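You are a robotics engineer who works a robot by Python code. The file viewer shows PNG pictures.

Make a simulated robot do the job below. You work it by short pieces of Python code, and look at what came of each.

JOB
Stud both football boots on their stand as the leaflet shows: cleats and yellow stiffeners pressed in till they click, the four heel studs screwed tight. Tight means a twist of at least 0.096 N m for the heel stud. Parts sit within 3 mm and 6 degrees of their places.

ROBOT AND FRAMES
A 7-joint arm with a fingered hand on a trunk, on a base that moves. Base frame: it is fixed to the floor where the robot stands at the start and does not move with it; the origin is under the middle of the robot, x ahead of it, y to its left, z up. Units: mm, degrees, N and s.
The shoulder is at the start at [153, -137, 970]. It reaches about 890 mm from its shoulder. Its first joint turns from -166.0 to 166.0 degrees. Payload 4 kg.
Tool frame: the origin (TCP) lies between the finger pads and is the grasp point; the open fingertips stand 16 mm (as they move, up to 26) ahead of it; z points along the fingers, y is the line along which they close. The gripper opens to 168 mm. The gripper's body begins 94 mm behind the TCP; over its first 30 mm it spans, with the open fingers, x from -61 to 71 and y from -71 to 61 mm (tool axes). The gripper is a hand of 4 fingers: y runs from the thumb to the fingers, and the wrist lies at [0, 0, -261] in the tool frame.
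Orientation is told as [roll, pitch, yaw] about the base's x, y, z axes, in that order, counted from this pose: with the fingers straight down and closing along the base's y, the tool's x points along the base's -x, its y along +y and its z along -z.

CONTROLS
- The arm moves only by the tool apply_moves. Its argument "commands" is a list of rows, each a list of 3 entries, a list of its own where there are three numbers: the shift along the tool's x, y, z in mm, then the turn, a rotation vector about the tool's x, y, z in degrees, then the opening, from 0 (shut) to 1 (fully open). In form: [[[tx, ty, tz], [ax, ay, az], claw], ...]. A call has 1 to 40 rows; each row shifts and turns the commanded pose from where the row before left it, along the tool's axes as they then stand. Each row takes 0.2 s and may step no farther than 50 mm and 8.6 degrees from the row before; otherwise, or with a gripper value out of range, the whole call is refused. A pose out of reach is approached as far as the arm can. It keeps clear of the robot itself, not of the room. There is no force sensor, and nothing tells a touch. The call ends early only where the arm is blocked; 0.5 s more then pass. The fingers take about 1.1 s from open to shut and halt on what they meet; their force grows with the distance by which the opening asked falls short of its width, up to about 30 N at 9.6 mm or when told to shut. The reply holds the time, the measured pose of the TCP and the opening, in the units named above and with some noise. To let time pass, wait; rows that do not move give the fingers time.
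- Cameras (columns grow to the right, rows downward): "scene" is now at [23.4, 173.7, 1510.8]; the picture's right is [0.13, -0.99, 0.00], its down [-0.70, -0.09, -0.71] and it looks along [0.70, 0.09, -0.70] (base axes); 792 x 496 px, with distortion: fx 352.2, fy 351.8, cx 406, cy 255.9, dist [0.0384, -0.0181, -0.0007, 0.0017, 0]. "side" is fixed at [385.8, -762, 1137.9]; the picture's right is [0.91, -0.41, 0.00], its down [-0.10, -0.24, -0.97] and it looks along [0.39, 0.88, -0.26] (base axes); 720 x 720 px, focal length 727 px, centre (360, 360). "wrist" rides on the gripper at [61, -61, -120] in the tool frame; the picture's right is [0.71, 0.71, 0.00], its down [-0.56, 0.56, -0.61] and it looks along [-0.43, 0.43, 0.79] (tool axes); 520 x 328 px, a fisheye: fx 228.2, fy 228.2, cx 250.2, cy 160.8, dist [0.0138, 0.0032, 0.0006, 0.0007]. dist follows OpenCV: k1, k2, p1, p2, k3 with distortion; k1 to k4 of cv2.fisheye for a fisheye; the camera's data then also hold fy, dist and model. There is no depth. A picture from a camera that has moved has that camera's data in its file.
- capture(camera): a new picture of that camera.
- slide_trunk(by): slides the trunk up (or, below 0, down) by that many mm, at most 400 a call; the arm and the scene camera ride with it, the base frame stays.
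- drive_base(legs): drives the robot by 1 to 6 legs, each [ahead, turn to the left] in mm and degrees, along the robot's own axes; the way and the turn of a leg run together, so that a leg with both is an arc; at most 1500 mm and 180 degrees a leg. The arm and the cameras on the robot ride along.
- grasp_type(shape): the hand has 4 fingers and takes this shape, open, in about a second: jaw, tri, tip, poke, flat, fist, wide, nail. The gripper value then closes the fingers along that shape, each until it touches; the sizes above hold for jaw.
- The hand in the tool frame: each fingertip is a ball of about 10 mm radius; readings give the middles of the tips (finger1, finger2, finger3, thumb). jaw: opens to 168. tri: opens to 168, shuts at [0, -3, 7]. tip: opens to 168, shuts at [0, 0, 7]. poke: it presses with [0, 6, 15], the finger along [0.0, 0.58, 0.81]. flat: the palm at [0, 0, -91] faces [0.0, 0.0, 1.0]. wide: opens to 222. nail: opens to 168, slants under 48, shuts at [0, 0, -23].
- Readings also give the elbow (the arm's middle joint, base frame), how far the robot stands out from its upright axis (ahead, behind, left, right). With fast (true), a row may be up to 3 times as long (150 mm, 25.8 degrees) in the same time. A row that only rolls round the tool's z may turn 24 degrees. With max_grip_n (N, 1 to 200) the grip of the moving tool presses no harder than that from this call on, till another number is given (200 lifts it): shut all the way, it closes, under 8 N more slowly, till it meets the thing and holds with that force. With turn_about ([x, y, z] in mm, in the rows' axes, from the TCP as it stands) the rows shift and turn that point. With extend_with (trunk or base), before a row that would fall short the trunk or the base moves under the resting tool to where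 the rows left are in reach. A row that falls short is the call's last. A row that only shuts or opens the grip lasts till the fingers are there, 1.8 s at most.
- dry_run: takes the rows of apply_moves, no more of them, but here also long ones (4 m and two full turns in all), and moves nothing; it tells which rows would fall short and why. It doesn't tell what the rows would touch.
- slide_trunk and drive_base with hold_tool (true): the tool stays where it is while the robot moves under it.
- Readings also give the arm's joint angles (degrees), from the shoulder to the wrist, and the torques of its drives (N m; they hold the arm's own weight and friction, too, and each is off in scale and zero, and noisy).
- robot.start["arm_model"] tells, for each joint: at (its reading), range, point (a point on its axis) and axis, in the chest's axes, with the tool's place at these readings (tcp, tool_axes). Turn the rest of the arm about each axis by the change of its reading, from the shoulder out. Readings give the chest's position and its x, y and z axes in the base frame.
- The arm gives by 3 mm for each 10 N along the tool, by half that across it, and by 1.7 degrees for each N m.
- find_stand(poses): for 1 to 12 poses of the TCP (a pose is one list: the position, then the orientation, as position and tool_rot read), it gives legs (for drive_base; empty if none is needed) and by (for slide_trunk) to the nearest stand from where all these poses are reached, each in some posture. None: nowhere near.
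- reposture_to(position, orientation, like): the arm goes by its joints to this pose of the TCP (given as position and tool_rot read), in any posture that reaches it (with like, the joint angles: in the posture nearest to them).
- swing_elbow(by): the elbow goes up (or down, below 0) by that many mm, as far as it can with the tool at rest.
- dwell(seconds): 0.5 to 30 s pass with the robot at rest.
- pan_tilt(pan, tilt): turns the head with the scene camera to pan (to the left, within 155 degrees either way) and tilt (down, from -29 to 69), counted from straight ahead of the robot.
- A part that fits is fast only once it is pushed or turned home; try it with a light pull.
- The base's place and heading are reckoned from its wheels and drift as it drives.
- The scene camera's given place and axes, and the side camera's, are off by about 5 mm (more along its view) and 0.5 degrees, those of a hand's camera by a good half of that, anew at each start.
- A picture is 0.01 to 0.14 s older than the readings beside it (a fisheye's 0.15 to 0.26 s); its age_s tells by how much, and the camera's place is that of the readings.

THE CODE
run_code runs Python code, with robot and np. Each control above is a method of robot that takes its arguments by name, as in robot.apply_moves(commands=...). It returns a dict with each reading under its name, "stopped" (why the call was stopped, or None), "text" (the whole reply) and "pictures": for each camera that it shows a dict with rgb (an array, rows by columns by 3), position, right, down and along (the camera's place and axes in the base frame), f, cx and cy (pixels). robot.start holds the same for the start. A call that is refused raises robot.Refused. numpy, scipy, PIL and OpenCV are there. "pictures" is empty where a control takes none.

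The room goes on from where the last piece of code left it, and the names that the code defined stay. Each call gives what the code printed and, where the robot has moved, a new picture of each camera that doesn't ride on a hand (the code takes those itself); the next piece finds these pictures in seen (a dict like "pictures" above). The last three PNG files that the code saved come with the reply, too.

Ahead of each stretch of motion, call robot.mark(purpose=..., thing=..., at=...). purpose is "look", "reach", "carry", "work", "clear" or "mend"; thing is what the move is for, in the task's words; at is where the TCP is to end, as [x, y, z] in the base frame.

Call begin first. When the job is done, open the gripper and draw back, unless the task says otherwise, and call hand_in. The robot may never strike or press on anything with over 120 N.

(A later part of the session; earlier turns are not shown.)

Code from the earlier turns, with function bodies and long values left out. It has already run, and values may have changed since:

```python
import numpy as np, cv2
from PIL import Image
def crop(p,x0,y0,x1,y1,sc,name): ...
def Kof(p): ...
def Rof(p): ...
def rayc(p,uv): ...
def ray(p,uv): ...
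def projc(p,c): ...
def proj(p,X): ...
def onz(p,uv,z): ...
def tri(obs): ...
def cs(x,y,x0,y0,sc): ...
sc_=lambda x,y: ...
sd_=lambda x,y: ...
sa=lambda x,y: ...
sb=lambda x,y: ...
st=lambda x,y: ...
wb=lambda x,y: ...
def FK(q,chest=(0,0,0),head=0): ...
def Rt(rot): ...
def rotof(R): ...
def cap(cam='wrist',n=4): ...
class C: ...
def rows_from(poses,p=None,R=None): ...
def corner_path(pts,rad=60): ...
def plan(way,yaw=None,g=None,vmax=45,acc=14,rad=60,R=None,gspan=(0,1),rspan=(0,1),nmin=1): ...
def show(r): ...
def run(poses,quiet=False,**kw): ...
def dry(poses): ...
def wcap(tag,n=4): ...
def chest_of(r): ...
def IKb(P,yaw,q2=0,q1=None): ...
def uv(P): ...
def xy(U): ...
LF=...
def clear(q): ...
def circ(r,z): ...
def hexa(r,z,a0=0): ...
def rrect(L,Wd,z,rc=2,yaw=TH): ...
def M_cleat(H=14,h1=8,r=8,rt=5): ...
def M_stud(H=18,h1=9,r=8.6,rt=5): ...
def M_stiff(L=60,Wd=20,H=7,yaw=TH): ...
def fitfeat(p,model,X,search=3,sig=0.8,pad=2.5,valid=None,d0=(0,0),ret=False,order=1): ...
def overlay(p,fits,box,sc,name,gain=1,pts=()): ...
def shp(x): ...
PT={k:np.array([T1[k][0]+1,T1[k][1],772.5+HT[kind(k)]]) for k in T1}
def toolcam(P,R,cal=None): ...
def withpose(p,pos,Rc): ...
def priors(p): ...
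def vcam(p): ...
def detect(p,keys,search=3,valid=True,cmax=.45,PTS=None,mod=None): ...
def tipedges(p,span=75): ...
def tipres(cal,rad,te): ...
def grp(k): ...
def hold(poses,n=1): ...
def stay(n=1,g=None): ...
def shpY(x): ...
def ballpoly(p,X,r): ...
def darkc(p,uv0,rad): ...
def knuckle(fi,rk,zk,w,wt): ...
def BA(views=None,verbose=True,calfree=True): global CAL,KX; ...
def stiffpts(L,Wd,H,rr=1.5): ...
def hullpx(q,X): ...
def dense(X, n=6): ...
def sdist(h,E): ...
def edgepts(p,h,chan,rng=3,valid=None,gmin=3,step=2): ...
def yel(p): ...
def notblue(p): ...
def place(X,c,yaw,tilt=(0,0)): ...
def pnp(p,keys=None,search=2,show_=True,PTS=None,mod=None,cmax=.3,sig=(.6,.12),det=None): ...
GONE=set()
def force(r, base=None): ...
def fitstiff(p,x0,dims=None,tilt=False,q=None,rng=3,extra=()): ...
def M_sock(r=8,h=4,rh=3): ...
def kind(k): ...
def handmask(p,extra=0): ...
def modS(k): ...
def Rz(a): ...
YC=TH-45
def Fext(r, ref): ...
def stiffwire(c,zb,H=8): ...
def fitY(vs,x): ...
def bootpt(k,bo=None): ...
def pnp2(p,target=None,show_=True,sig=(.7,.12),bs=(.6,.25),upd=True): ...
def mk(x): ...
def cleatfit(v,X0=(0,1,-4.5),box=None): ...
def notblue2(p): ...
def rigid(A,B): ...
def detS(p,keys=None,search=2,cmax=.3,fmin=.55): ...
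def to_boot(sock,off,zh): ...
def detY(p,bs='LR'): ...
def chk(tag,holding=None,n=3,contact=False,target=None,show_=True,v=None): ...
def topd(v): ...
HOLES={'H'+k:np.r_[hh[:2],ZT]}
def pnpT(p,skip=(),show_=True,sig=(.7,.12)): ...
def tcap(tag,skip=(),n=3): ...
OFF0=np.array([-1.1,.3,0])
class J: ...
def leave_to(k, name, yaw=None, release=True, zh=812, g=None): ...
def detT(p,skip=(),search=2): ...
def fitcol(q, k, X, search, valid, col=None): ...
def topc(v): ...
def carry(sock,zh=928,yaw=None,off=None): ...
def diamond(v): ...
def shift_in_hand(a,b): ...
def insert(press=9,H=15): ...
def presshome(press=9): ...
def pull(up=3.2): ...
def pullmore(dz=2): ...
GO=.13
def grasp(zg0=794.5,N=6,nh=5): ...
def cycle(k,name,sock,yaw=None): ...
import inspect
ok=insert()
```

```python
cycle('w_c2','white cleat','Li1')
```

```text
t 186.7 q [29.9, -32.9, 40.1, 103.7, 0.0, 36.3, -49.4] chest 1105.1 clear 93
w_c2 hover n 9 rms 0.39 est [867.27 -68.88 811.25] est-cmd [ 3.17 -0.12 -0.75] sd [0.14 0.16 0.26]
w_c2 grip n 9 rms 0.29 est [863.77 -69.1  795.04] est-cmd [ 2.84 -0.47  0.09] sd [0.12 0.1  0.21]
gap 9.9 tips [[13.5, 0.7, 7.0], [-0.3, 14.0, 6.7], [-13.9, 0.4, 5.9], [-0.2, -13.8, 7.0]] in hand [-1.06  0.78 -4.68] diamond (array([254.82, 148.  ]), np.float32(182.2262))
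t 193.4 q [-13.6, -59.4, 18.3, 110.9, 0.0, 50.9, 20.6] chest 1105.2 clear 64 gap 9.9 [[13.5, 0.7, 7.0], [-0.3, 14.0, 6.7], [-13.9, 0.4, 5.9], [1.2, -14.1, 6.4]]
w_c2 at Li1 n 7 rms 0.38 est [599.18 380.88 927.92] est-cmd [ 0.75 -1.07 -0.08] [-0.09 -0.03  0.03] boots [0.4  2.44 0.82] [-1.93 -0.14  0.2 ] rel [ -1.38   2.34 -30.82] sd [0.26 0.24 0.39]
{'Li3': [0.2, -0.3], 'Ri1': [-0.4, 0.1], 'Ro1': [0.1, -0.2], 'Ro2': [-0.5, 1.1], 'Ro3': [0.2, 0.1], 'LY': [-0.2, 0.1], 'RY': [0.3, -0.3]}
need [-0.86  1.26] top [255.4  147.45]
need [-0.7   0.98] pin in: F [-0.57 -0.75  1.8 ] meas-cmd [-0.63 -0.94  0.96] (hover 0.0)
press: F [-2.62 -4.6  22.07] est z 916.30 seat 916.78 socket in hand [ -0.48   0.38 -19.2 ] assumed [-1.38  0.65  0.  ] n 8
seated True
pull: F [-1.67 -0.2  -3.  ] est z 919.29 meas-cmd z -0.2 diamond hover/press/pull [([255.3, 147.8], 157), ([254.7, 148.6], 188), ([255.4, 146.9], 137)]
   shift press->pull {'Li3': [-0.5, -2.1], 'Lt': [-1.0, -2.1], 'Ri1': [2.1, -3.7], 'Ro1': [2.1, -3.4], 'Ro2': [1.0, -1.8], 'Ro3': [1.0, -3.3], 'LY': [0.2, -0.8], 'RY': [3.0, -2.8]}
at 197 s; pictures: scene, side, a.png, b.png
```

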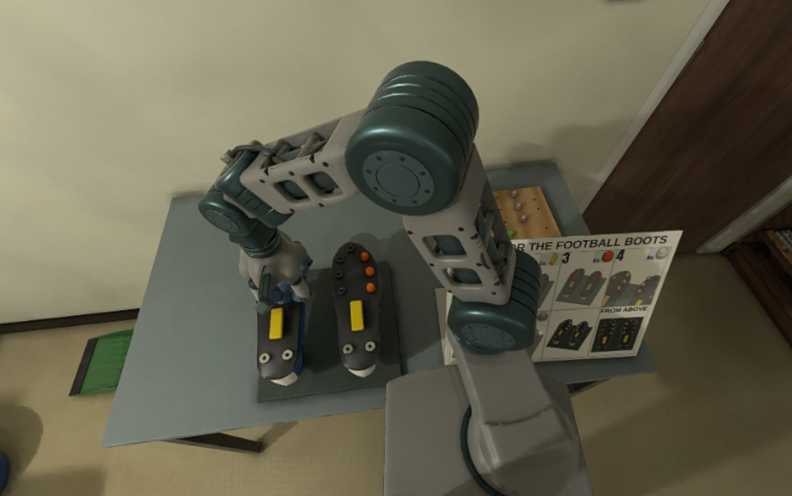

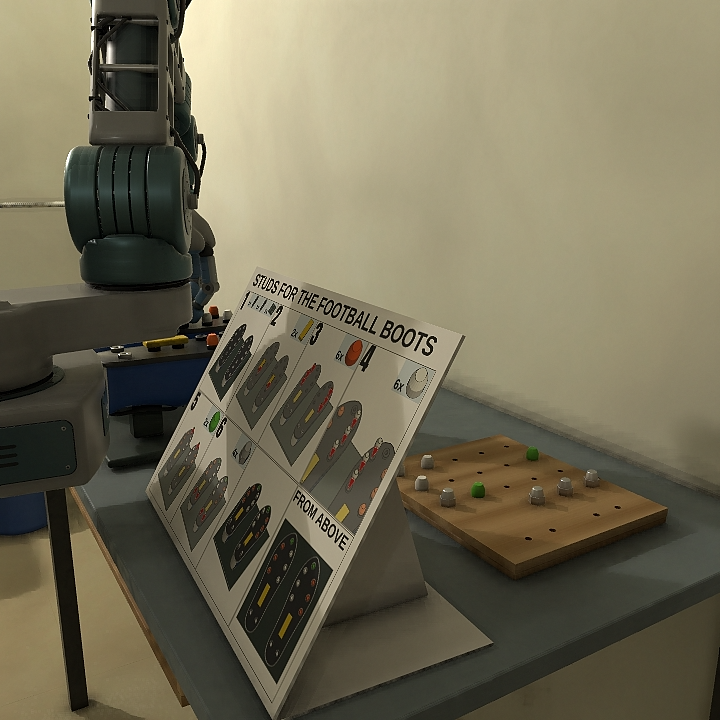

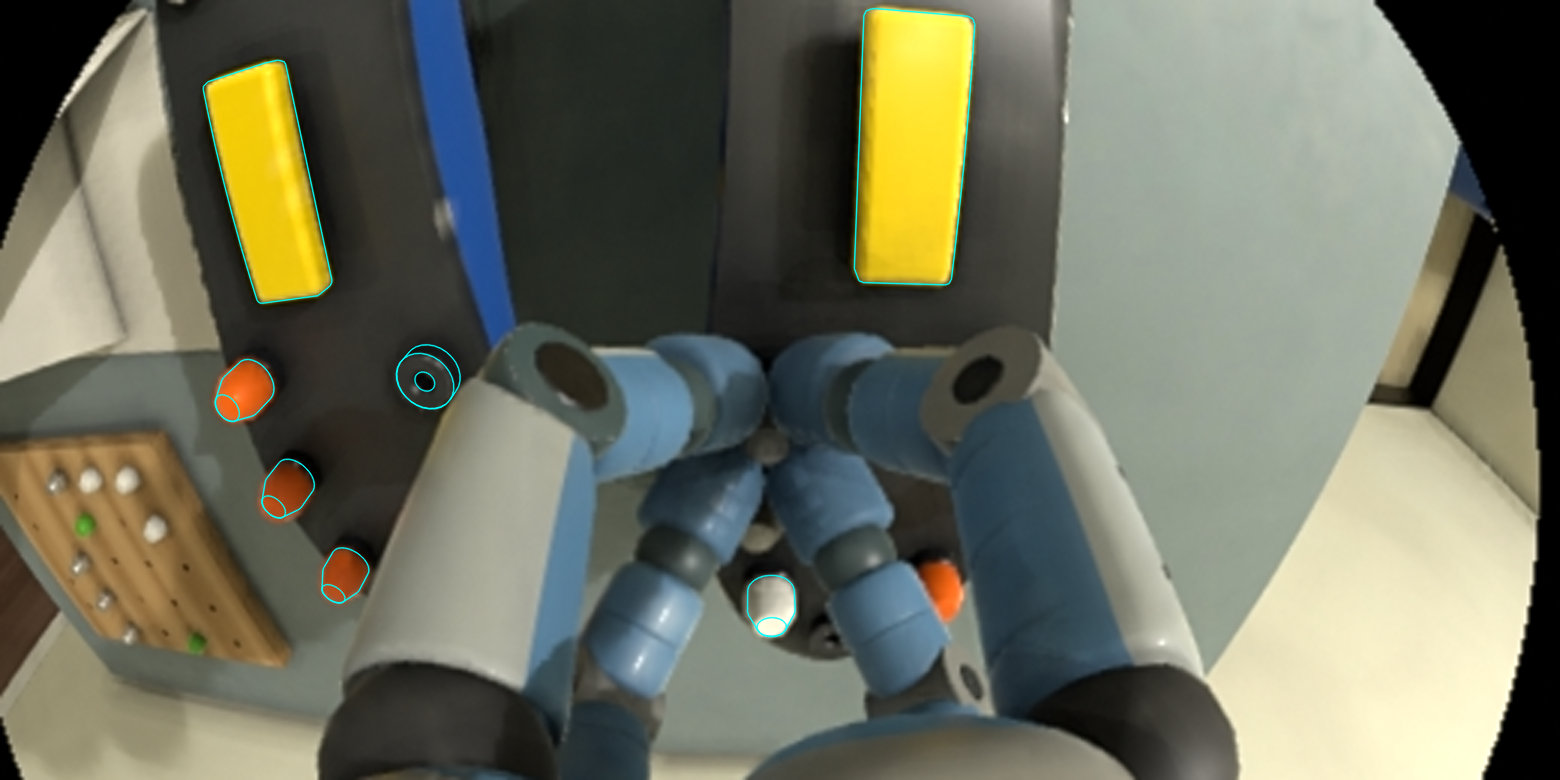

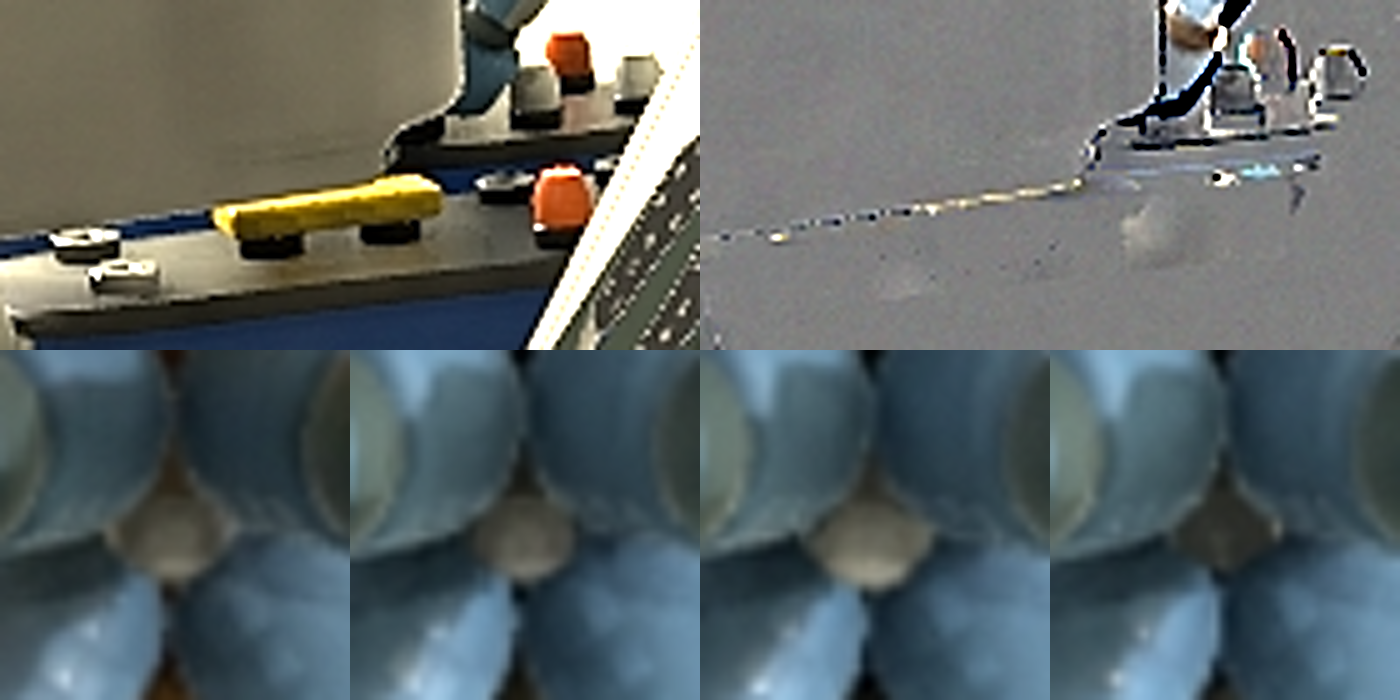

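```python
cycle('w_d1','white cleat','Ri3')
```

```text
t 201.7 q [29.2, -38.9, 33.1, 117.2, 0.0, 29.7, -42.7] chest 1103.4 clear 77
w_d1 hover n 9 rms 0.18 est [815.4  -28.39 811.67] est-cmd [ 0.92 -1.63 -0.33] sd [0.19 0.14 0.35]
w_d1 grip n 9 rms 0.19 est [814.25 -26.58 794.98] est-cmd [ 0.68 -1.46  0.28] sd [0.18 0.12 0.31]
gap 12.1 tips [[13.5, 0.6, 6.2], [0.0, 13.5, 6.9], [-15.8, -0.2, 5.9], [0.4, -15.1, 6.4]] in hand [-0.81  0.3  -4.61] diamond (array([254.02, 148.14]), np.float32(183.99844))
t 208.2 q [-3.7, -54.0, 15.2, 115.6, 0.0, 49.2, 5.3] chest 1105.5 clear 64 gap 12.5 [[14.6, 0.2, 5.8], [0.3, 13.8, 6.4], [-15.8, -0.2, 5.9], [0.4, -14.0, 6.7]]
w_d1 at Ri3 n 8 rms 0.67 est [681.09 296.84 927.48] est-cmd [ 0.03 -0.93 -0.52] [ 0.16 -0.05  0.03] boots [0.65 2.79 0.68] [-1.9  -0.4   0.35] rel [ -0.67   1.69 -30.38] sd [0.17 0.24 0.42]
{'Lo2': [1.1, 0.2], 'Lo3': [0.9, 0.3], 'Li1': [-0.8, 0.1], 'Li2': [-0.5, -0.6], 'Ri1': [-0.4, 0.0], 'Ri2': [-0.1, 0.2], 'Ro1': [0.4, -1.4], 'Ro2': [1.2, 0.2]}
need [-0.1   0.87] top [254.49 147.98]
need [-0.14  0.65] pin in: F [-0.4   0.33 -0.52] meas-cmd [-0.32  0.59 -0.57] (hover 1.0)
press: F [-2.3   2.11 17.87] est z 914.65 seat 916.71 socket in hand [ -0.62   0.06 -17.55] assumed [-1.06  0.5   0.  ] n 9
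seated True
pull: F [-0.3   0.08 -2.27] est z 919.59 meas-cmd z 0.2 diamond hover/press/pull [([254.4, 148.2], 180), ([254.3, 148.5], 181), ([253.7, 147.6], 167)]
   shift press->pull {'Lo2': [-1.8, -2.7], 'Lo3': [-1.1, -3.2], 'Li1': [-2.0, -1.4], 'Li2': [-0.9, -2.9], 'Lt': [0.2, -3.3], 'Ri1': [-0.0, -0.1], 'Ri2': [-0.3, -0.9], 'Ro1': [4.7, 0.8], 'Ro2': [3.7, -2.3]}
at 212 s; pictures: scene, side, a.png, b.png
```

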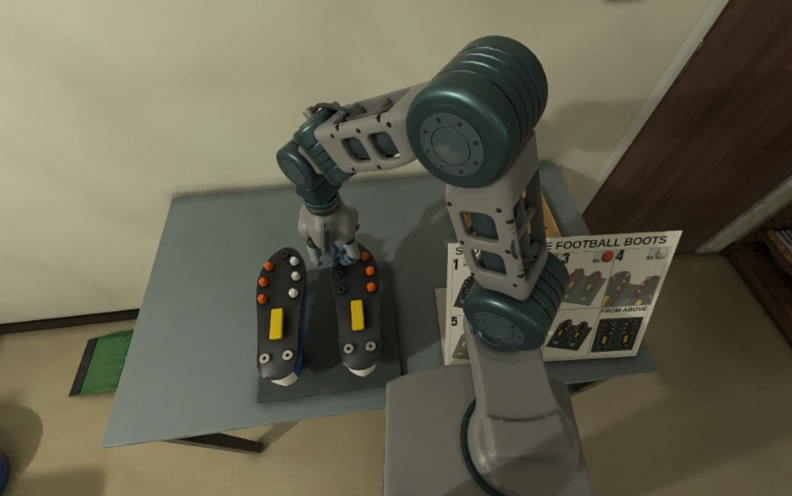

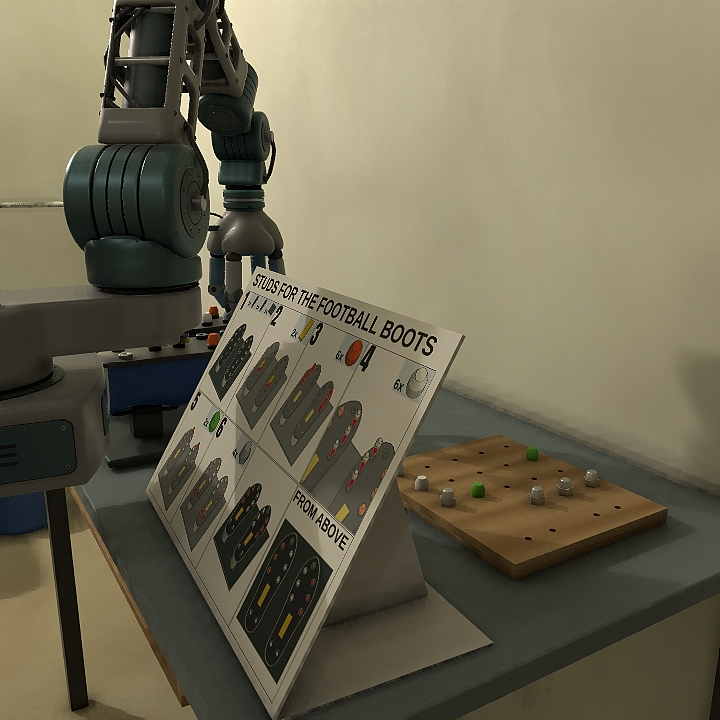

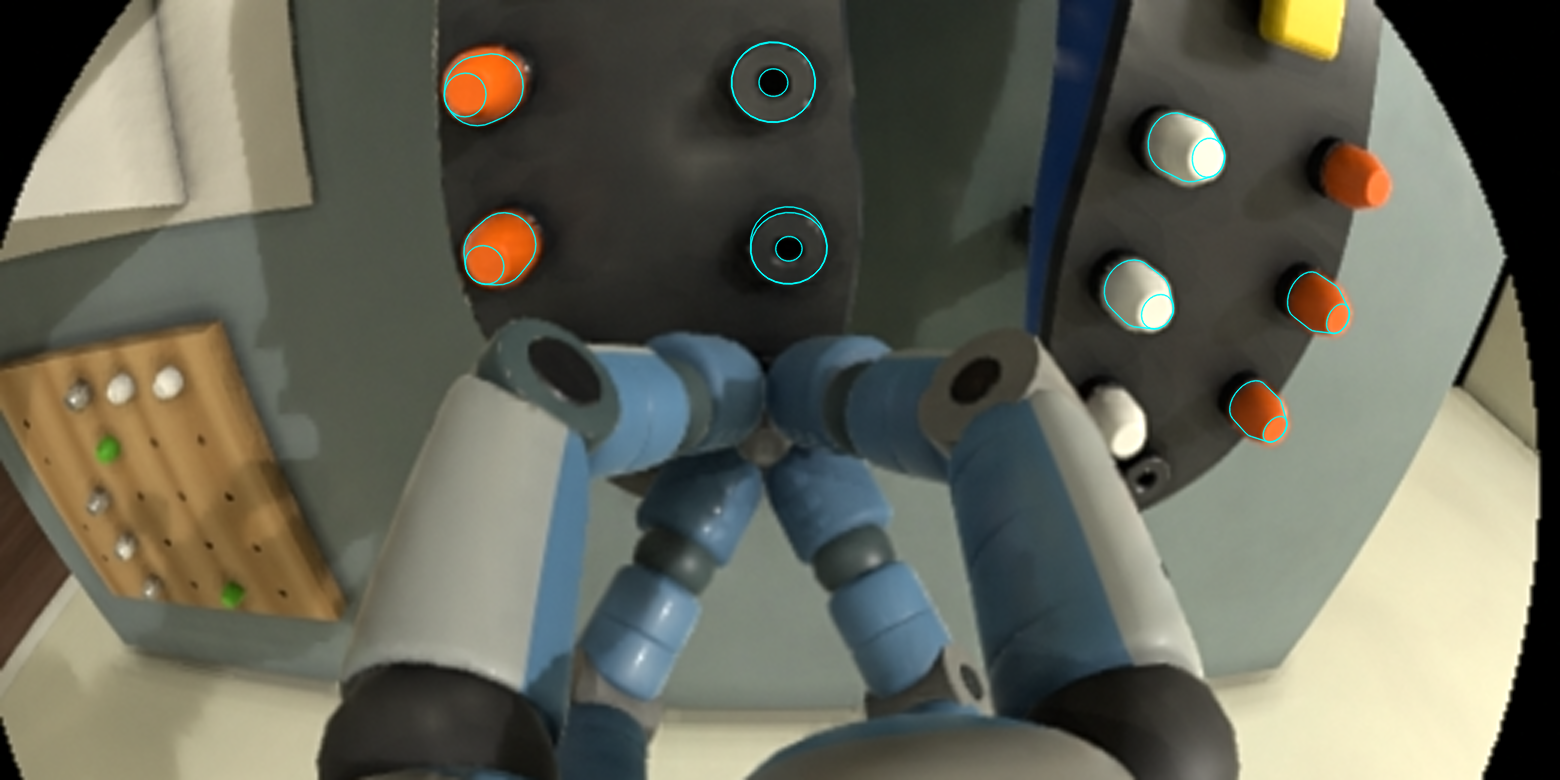

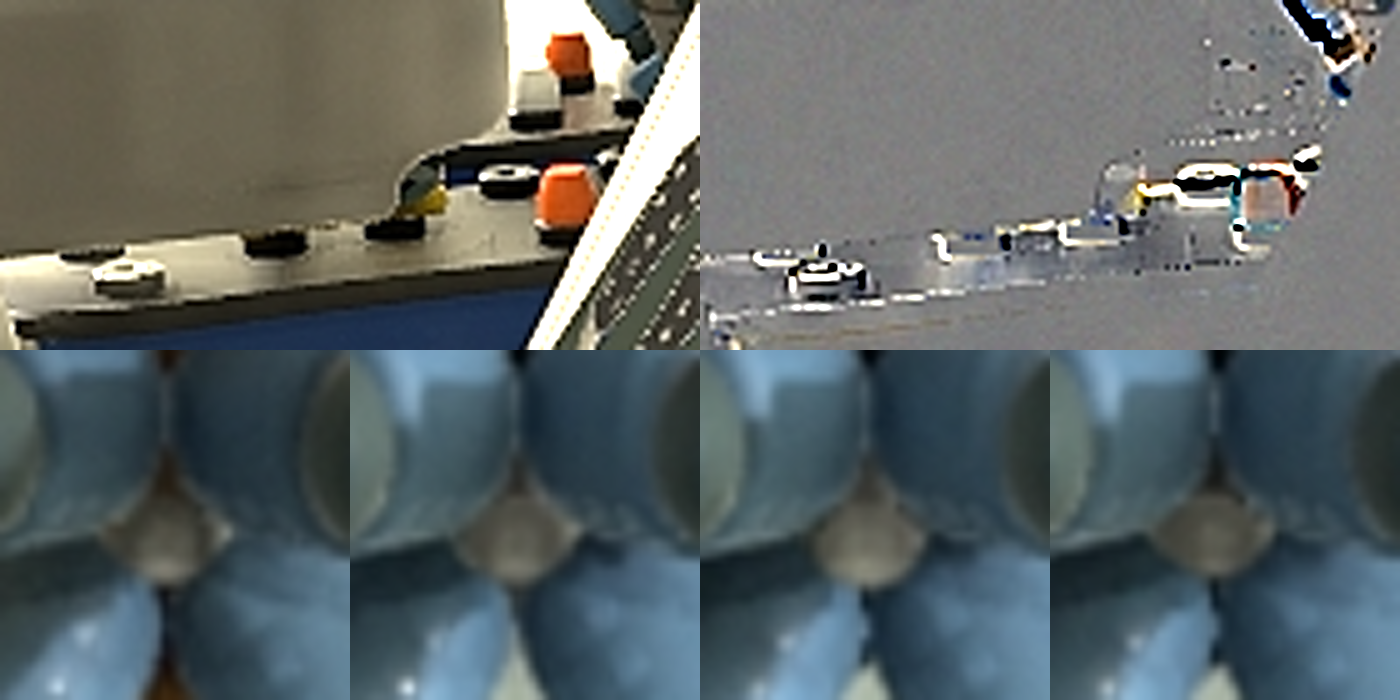

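```python
def hclear(poses):
    out=[]
    for p,R,g in poses:
        def seg(a,b,rad):
            X=a+(b-a)*np.linspace(0,1,8)[:,None];return float(np.min(np.linalg.norm(X[:,None]-LF[None],axis=2))-rad)
        out.append((seg(p+R@[0,0,-261],p+R@[0,0,-145],50),seg(p+R@[0,0,-115],p+R@[0,0,-40],75),seg(p+R@[61,-61,-120],p+R@[70,-70,-135],22)))
    return np.array(out)
for k in ['w_e1','w_e2','h_e3']:
    X=PT[k]-Rz(YC)@OFF0;u0=uv(C.p);ut=uv(X);zh=812
    way=[np.r_[C.p[:2],C.p[2]+40],xy([790,min(70,u0[1]-60),962]),np.r_[xy([max(ut[0]-4,772),ut[1]+12,0])[:2],875],np.r_[X[:2],zh+14],np.r_[X[:2],zh],np.r_[X[:2],794]]
    Pp=plan(way,g=GO,yaw=YC,vmax=20,acc=11,rad=70);h=hclear(Pp);print(k,ut.round(0),h.min(0).round(0),[uv(Pp[i][0]).round(0) for i in h.argmin(0)])
    sv=C.p.copy();p=np.r_[X[:2],794.5];C.p=p+[0,0,18];u0=uv(p);tgt=PT['Ri2'];ut=uv(tgt)
    way=[p+[0,0,62],xy([790,min(60,u0[1]+250),962]),np.r_[xy([ut[0]+(790-ut[0])*.14,ut[1]-(ut[1]-60)*.14,0])[:2],966],np.r_[tgt[:2],944],np.r_[tgt[:2],928]]
    Pp=plan(way,yaw=YC,vmax=20,acc=11,rad=70);C.p=sv;h=hclear(Pp);print('   carry',h.min(0).round(0),[uv(Pp[i][0]).round(0) for i in h.argmin(0)])
U=np.array([uv(x) for x in LF]);print(U.min(0),U.max(0),len(U))
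```

```text
w_e1 [ 761. -130.  790.] [73. 63. 16.] [array([ 761., -130.,  794.]), array([774., -91., 885.]), array([774., -91., 885.])]
   carry [73. 58. 10.] [array([ 761., -130.,  823.]), array([768., -84., 882.]), array([768., -84., 882.])]
w_e2 [ 761. -178.  790.] [73. 63. 16.] [array([ 761., -178.,  794.]), array([ 774., -136.,  884.]), array([ 774., -136.,  884.])]
   carry [73. 58. 11.] [array([ 761., -178.,  823.]), array([ 766., -132.,  877.]), array([ 769., -114.,  885.])]
h_e3 [ 761. -226.  793.] [73. 63. 16.] [array([ 761., -226.,  794.]), array([ 774., -181.,  883.]), array([ 774., -181.,  883.])]
   carry [73. 58. 10.] [array([ 761., -226.,  823.]), array([ 766., -178.,  876.]), array([ 768., -160.,  884.])]
[ 486. -416.  762.] [ 638.   10. 1026.] 1100
at 212 s; pictures: none, as the robot has not moved
```

```python
def way_to_tray(X,zh):
    u0=uv(C.p);ut=uv(X)
    return [np.r_[C.p[:2],C.p[2]+40],xy([800,min(70,u0[1]-60),962]),np.r_[xy([max(ut[0]-4,800),ut[1]+12,0])[:2],872],np.r_[X[:2],zh+14],np.r_[X[:2],zh]]
def way_to_boot(p,tgt,zh):
    u0=uv(p);ut=uv(tgt);first=[p+[0,0,62]] if u0[0]>790 else [p+[0,0,34],xy([800,u0[1]+30,p[2]+76])]
    return first+[xy([800,min(60,u0[1]+250),962]),np.r_[xy([ut[0]+(790-ut[0])*.14,ut[1]-(ut[1]-60)*.14,0])[:2],966],np.r_[tgt[:2],zh+16],np.r_[tgt[:2],zh]]
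src=inspect.getsource(leave_to);i=src.index('    way=');j=src.index('\n',i);exec(src[:i]+'    way=way_to_tray(X,zh)'+src[j:]);LEAVE_SRC=src[:i]+'    way=way_to_tray(X,zh)'+src[j:]
src=inspect.getsource(carry);i=src.index('    way=');j=src.index('\n',i);CARRY_SRC=src[:i]+'    way=way_to_boot(p,tgt,zh)'+src[j:];exec(CARRY_SRC)
for k in ['w_e1','w_e2','h_e3']:
    X=PT[k]-Rz(YC)@OFF0
    Pp=plan(way_to_tray(X,812),g=GO,yaw=YC,vmax=20,acc=11,rad=70);h=hclear(Pp);print(k,h.min(0).round(0),[uv(Pp[i][0]).round(0) for i in h.argmin(0)])
    print([uv(p_[0]).round(0).tolist() for p_ in plan(way_to_tray(X,812),g=GO,yaw=YC,vmax=47,acc=11,rad=70)[-6:]])
    sv=C.p.copy();p=np.r_[X[:2],794.5];C.p=p+[0,0,18]
    Pp=plan(way_to_boot(p,PT['Ri2'],928),yaw=YC,vmax=20,acc=11,rad=70);P2=plan(way_to_boot(p,PT['Ri2'],928),yaw=YC,vmax=45,acc=11,rad=70);C.p=sv;h=hclear(Pp);print('   carry',h.min(0).round(0),[uv(Pp[i][0]).round(0) for i in h.argmin(0)])
    print([uv(p_[0]).round(0).tolist() for p_ in P2[:6]])
```

```text
w_e1 [73. 76. 33.] [array([ 761., -130.,  812.]), array([ 762., -130.,  823.]), array([ 762., -130.,  823.])]
[[800.0, -48.0, 905.0], [798.0, -86.0, 886.0], [789.0, -117.0, 861.0], [772.0, -127.0, 839.0], [761.0, -130.0, 822.0], [761.0, -130.0, 812.0]]
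   carry [73. 76. 33.] [array([ 761., -130.,  823.]), array([ 761., -130.,  823.]), array([ 761., -130.,  823.])]
[[761.0, -130.0, 823.0], [771.0, -122.0, 839.0], [788.0, -106.0, 860.0], [798.0, -73.0, 885.0], [800.0, -36.0, 907.0], [800.0, 1.0, 928.0]]
w_e2 [73. 76. 34.] [array([ 761., -178.,  812.]), array([ 762., -178.,  823.]), array([ 762., -178.,  823.])]
[[800.0, -93.0, 900.0], [798.0, -132.0, 883.0], [789.0, -165.0, 861.0], [772.0, -175.0, 839.0], [761.0, -178.0, 822.0], [761.0, -178.0, 812.0]]
   carry [73. 76. 33.] [array([ 761., -178.,  823.]), array([ 761., -178.,  823.]), array([ 761., -178.,  823.])]
[[761.0, -178.0, 823.0], [771.0, -170.0, 839.0], [788.0, -153.0, 860.0], [798.0, -119.0, 882.0], [800.0, -80.0, 900.0], [800.0, -41.0, 918.0]]
h_e3 [73. 76. 33.] [array([ 761., -226.,  812.]), array([ 761., -225.,  823.]), array([ 761., -225.,  823.])]
[[800.0, -138.0, 896.0], [799.0, -179.0, 882.0], [789.0, -212.0, 861.0], [772.0, -222.0, 839.0], [761.0, -225.0, 822.0], [761.0, -226.0, 812.0]]
   carry [73. 69. 33.] [array([ 761., -225.,  823.]), array([758.,  90., 964.]), array([ 761., -225.,  823.])]
[[761.0, -225.0, 823.0], [771.0, -218.0, 839.0], [788.0, -201.0, 860.0], [798.0, -167.0, 881.0], [800.0, -128.0, 899.0], [800.0, -88.0, 915.0]]
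at 212 s; pictures: none, as the robot has not moved
```

```python
cycle('w_e1','white cleat','Ri2')
```

```text
t 216.1 q [32.5, -44.1, 28.4, 127.0, 0.0, 24.6, -40.7] chest 1104.9 clear 38
w_e1 hover n 7 rms 0.19 est [771.07 -31.92 811.35] est-cmd [ 0.07  0.58 -0.65] sd [0.39 0.3  0.42]
w_e1 grip n 5 rms 0.13 est [772.06 -32.78 795.93] est-cmd [1.12 0.29 1.04] sd [0.42 0.34 0.39]
gap 9.7 tips [[14.8, 0.0, 7.4], [-0.4, 12.5, 7.0], [-13.3, -0.1, 7.1], [0.6, -15.1, 5.9]] in hand [-2.1  -0.13 -5.58] diamond (array([255.4 , 146.44]), np.float32(155.60129))
t 222.8 q [-4.1, -58.9, 11.2, 120.7, 0.0, 48.1, 10.6] chest 1104.6 clear 64 gap 0.0 [[9.3, -0.4, 8.0], [0.2, 6.3, 8.3], [-9.0, 0.0, 8.0], [0.5, -10.9, 8.0]]
w_e1 at Ri2 n 6 rms 0.51 est [643.67 296.51 929.12] est-cmd [-0.75 -0.25  1.12] [ 0.23 -0.02  0.05] boots [0.44 2.8  0.61] [-1.5  -0.27  0.44] rel [ -0.12   1.5  -32.02] sd [0.27 0.27 0.48]
{'Lo1': [0.5, 0.1], 'Lo2': [0.4, 0.3], 'Lo3': [0.3, 0.4], 'Li1': [-1.2, -0.3], 'Ri1': [-0.3, 0.0], 'Ro1': [0.9, -0.4]}
need [1.09 0.45] top [-5.89e+11 -3.38e+11]
Traceback (most recent call last):
  File "code86", line 1, in <module>
    cycle('w_e1','white cleat','Ri2')
    ~~~~~^^^^^^^^^^^^^^^^^^^^^^^^^^^^
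  File "code72", line 16, in cycle
    assert diamond(v)[1]>70 and 7<C.last['finger_gap']<15 and v['relsd'][:2].max()<.45,(diamond(v),v['relsd'])
           ^^^^^^^^^^^^^^^^^^^^^^^^^^^^^^^^^^^^^^^^^^^^^^^^^^^^^^^^^^^^^^^^^^^^^^^^^^^
AssertionError: ((array([253.07, 146.88]), np.float32(125.50371)), array([0.27, 0.27, 0.48]))
at 223 s; pictures: scene, side, b.png, a.png
```

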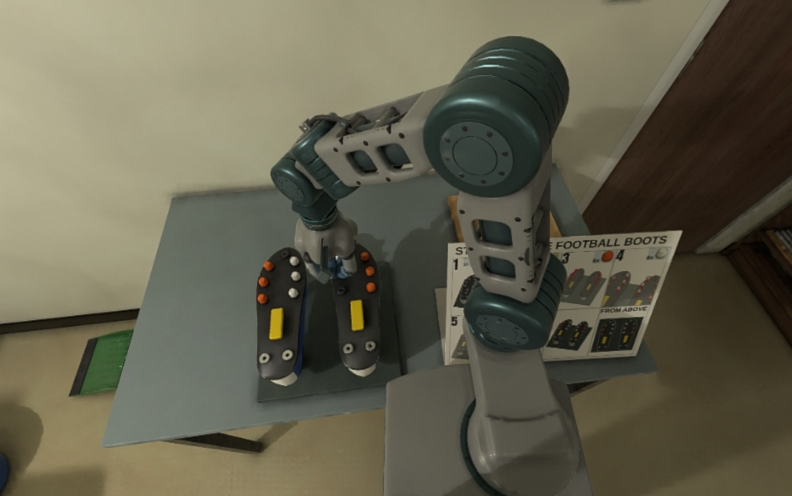

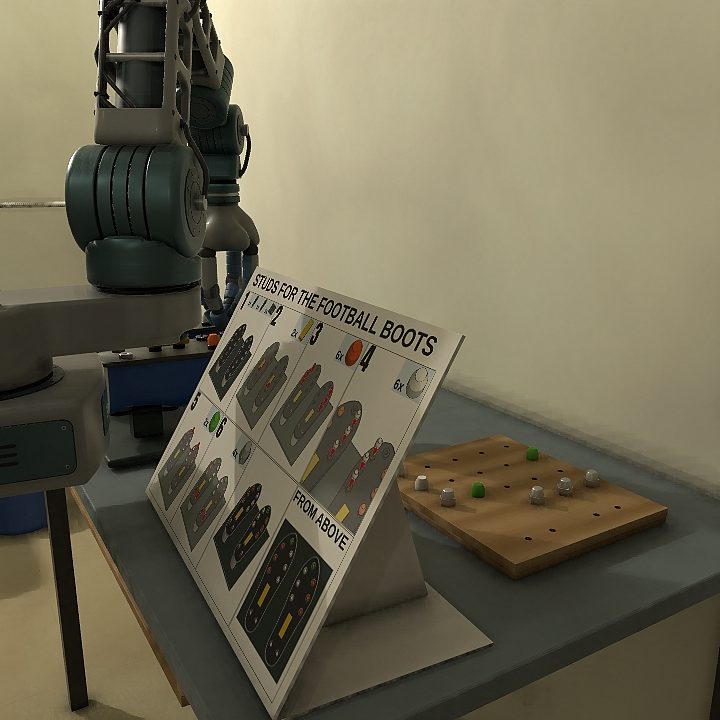

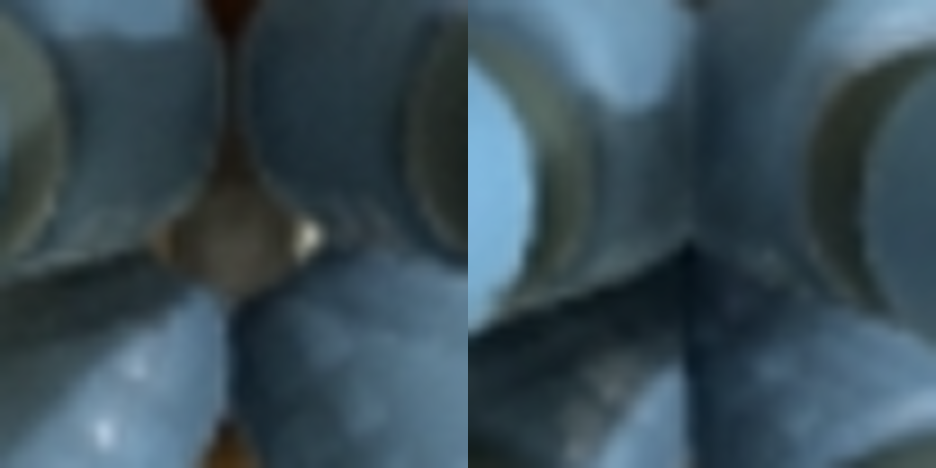

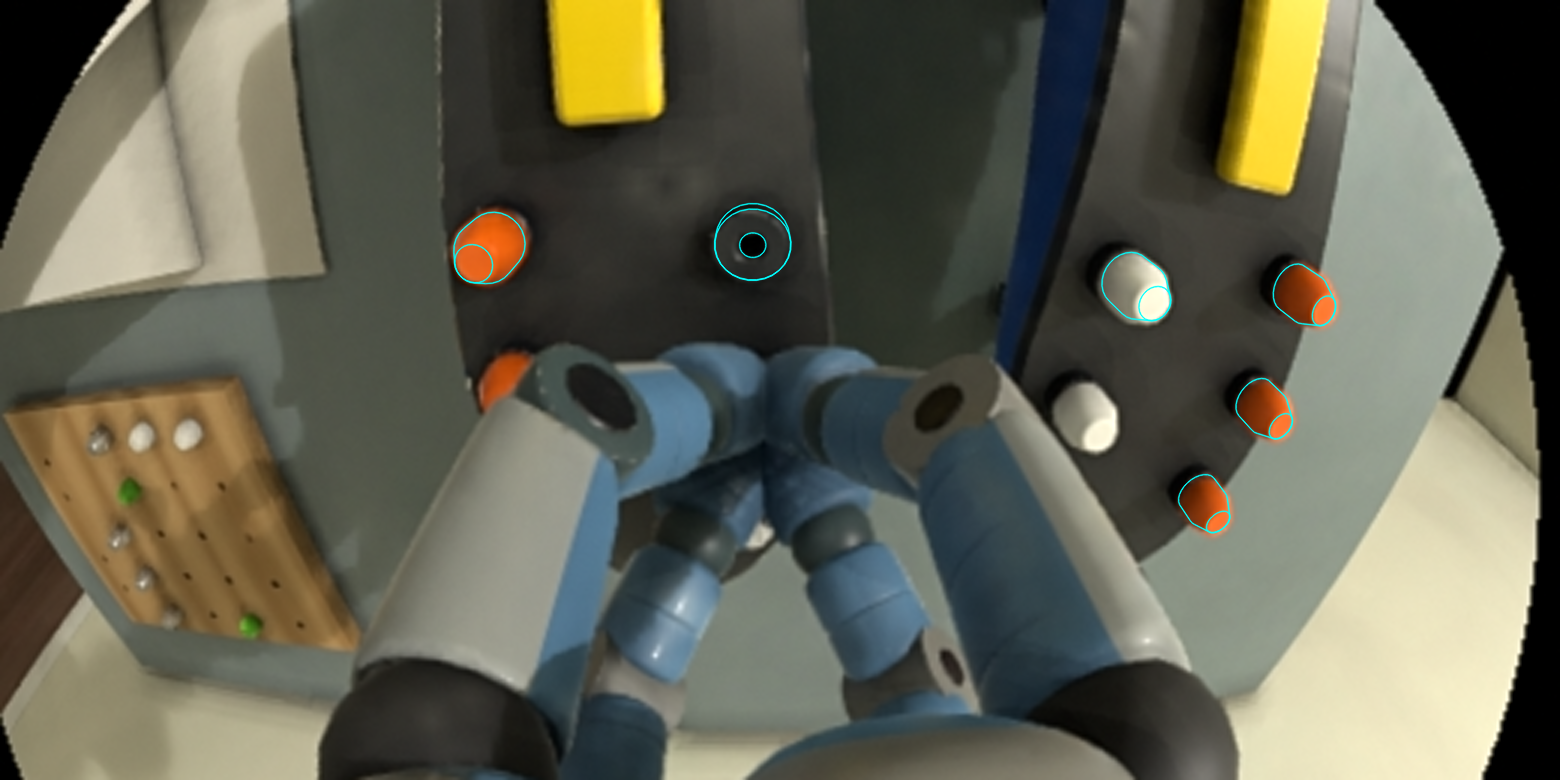

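```python
v=J.bv
a=cv2.resize(v['rgbf'][120:200,10:110],None,fx=9,fy=9,interpolation=cv2.INTER_CUBIC)
D=cap('side',4);b=cv2.resize(D['rgbf'][440:520,385:485],None,fx=9,fy=9,interpolation=cv2.INTER_CUBIC)
Image.fromarray(np.clip(np.hstack([a*1.4,b*1.4]),0,255).astype(np.uint8)).save('b.png')
GONE.discard('w_e1');HOLES.pop('Hw_e1',None)
print(GONE)
```

```text
{'o_b1', 'w_a3', 'Y2', 'o_d2', 'o_b3', 'w_d1', 'o_c1', 'Y1', 'o_b2', 'w_c2', 'w_a1', 'o_c3'}
at 223 s; pictures: b.png
```

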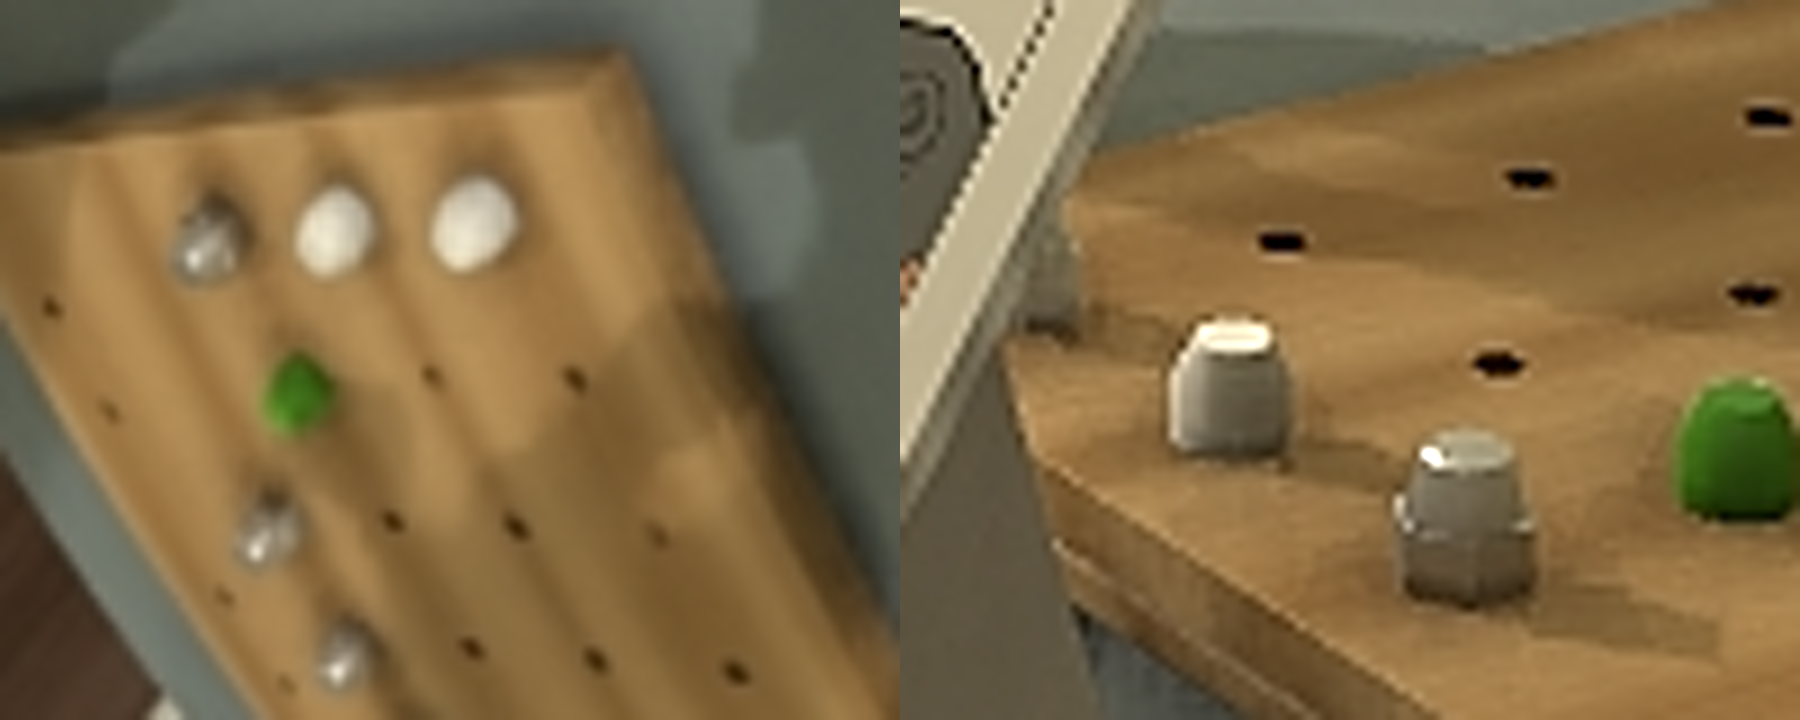

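```python
_mark=robot.mark
LEAVE_SRC=LEAVE_SRC.replace("zh=812,g=None)","zh=812,g=None,purpose='reach')").replace("robot.mark(purpose='reach'","robot.mark(purpose=purpose");exec(LEAVE_SRC)
v=leave_to('w_e1','white cleat',release=False,purpose='mend');d=J.X-v['est'][0]
assert len(v['obs'])>=2 and np.linalg.norm(d[:2])<3.5,(d,v['res'])
grasp(zg0=793.4)
Image.fromarray(np.clip(cv2.resize(J.G['rgbf'][120:172,230:282],None,fx=9,fy=9,interpolation=cv2.INTER_CUBIC)*1.8,0,255).astype(np.uint8)).save('b.png')
```

```text
t 226.3 q [33.6, -45.6, 28.8, 126.4, 0.1, 24.9, -40.5] chest 1105.2 clear 38
w_e1 hover n 6 rms 0.14 est [772.07 -33.23 811.59] est-cmd [ 1.06 -0.73 -0.41] sd [0.4  0.35 0.39]
w_e1 grip n 5 rms 0.12 est [771.32 -32.22 794.59] est-cmd [ 1.38 -0.46  0.95] sd [0.42 0.34 0.38]
gap 11.9 tips [[15.7, -0.1, 5.5], [-0.5, 13.7, 5.7], [-14.0, 0.2, 6.5], [-1.0, -13.8, 5.9]] in hand [-1.18 -0.11 -4.24] diamond (array([254.4 , 148.15]), np.float32(193.56207))
at 228 s; pictures: scene, side, b.png
```

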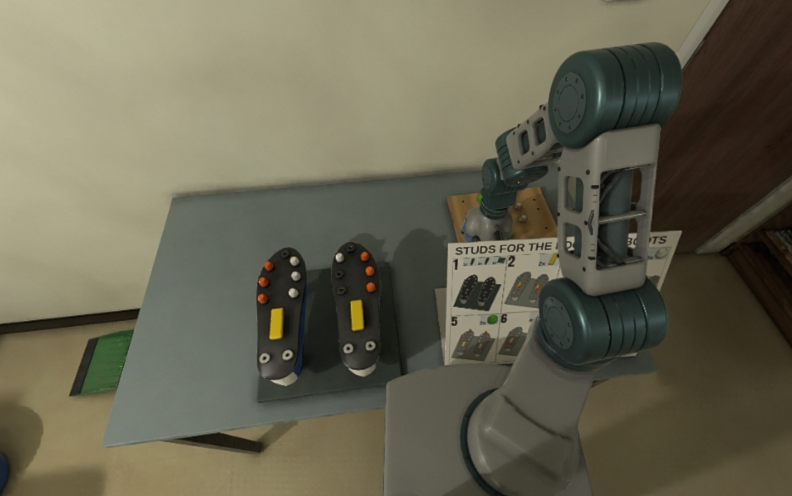

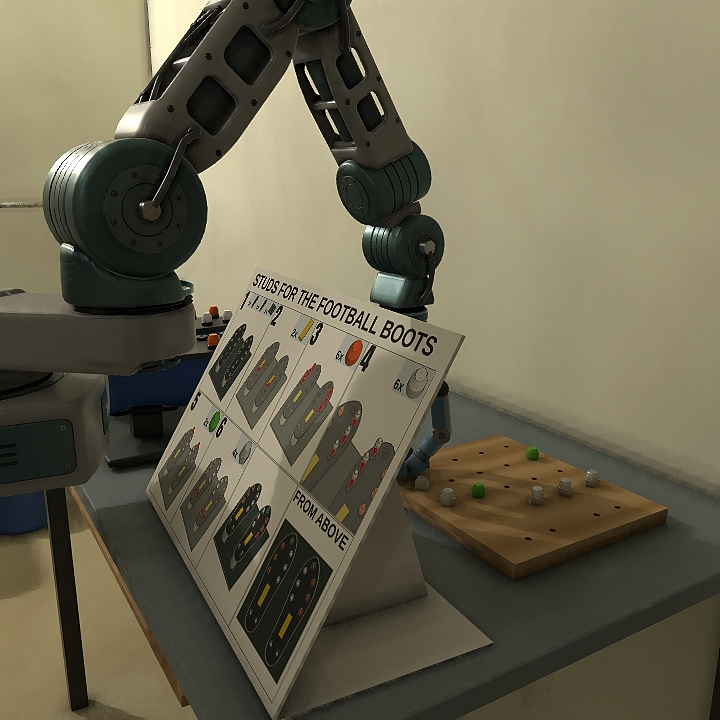

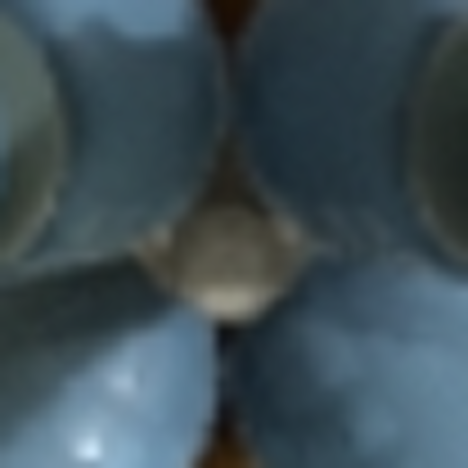

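```python
def finish(sock,**kw):
    carry(sock,**kw);v=J.bv
    assert diamond(v)[1]>70 and 7<C.last['finger_gap']<15 and v['relsd'][:2].max()<.45,(diamond(v),v['relsd'])
    ok=insert();print('seated',ok)
    if ok: pull()
def cycle(k,name,sock,yaw=None,**kw):
    v=leave_to(k,name,yaw);d=J.X-v['est'][0]
    assert len(v['obs'])>=2 and np.linalg.norm(d[:2])<3.5,(d,v['res'])
    grasp(zg0=793.5);assert 9.8<C.last['finger_gap']<15 and J.G['est'][0][2]<795.5 and diamond(J.G)[0][1]>147.1
    finish(sock,**kw)
finish('Ri2')
```

```text
t 232.5 q [-5.7, -56.9, 11.1, 121.4, 0.0, 47.5, 10.2] chest 1105.2 clear 64 gap 11.4 [[14.0, -0.7, 6.1], [-0.5, 13.7, 5.7], [-14.0, 0.2, 6.5], [-1.0, -13.8, 5.9]]
w_e1 at Ri2 n 6 rms 0.47 est [644.3 297.6 927.8] est-cmd [-0.09  0.36 -0.2 ] [0.18 0.01 0.05] boots [0.54 2.87 0.54] [-1.43 -0.61  0.53] rel [ -0.74   0.14 -30.7 ] sd [0.26 0.25 0.47]
{'Lo1': [0.4, 0.1], 'Lo2': [0.4, 0.2], 'Lo3': [0.3, 0.4], 'Li1': [-1.1, -0.4], 'Ri1': [-0.2, 0.1], 'Ro1': [0.8, -0.3]}
need [ 0.1  -0.64] top [254.94 147.63]
need [ 0.24 -0.84] pin in: F [-0.61 -0.44  2.91] meas-cmd [0.57 0.4  0.62] (hover -0.3)
press: F [-0.88 -0.26 19.33] est z 915.31 seat 916.34 socket in hand [ -1.52   0.34 -18.21] assumed [-1.37  0.16  0.  ] n 6
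seated True
pull: F [-0.42 -0.67 -0.88] est z 920.33 meas-cmd z 0.0 diamond hover/press/pull [([254.7, 148.0], 173), ([255.7, 148.4], 176), ([254.6, 147.5], 158)]
   shift press->pull {'Lo1': [-2.3, -2.1], 'Lo2': [-1.3, -2.4], 'Lo3': [-0.8, -2.8], 'Li1': [-1.6, -2.3], 'Ri1': [0.5, -1.0], 'Ro1': [3.6, -2.8]}
at 236 s; pictures: scene, side, a.png, b.png
```

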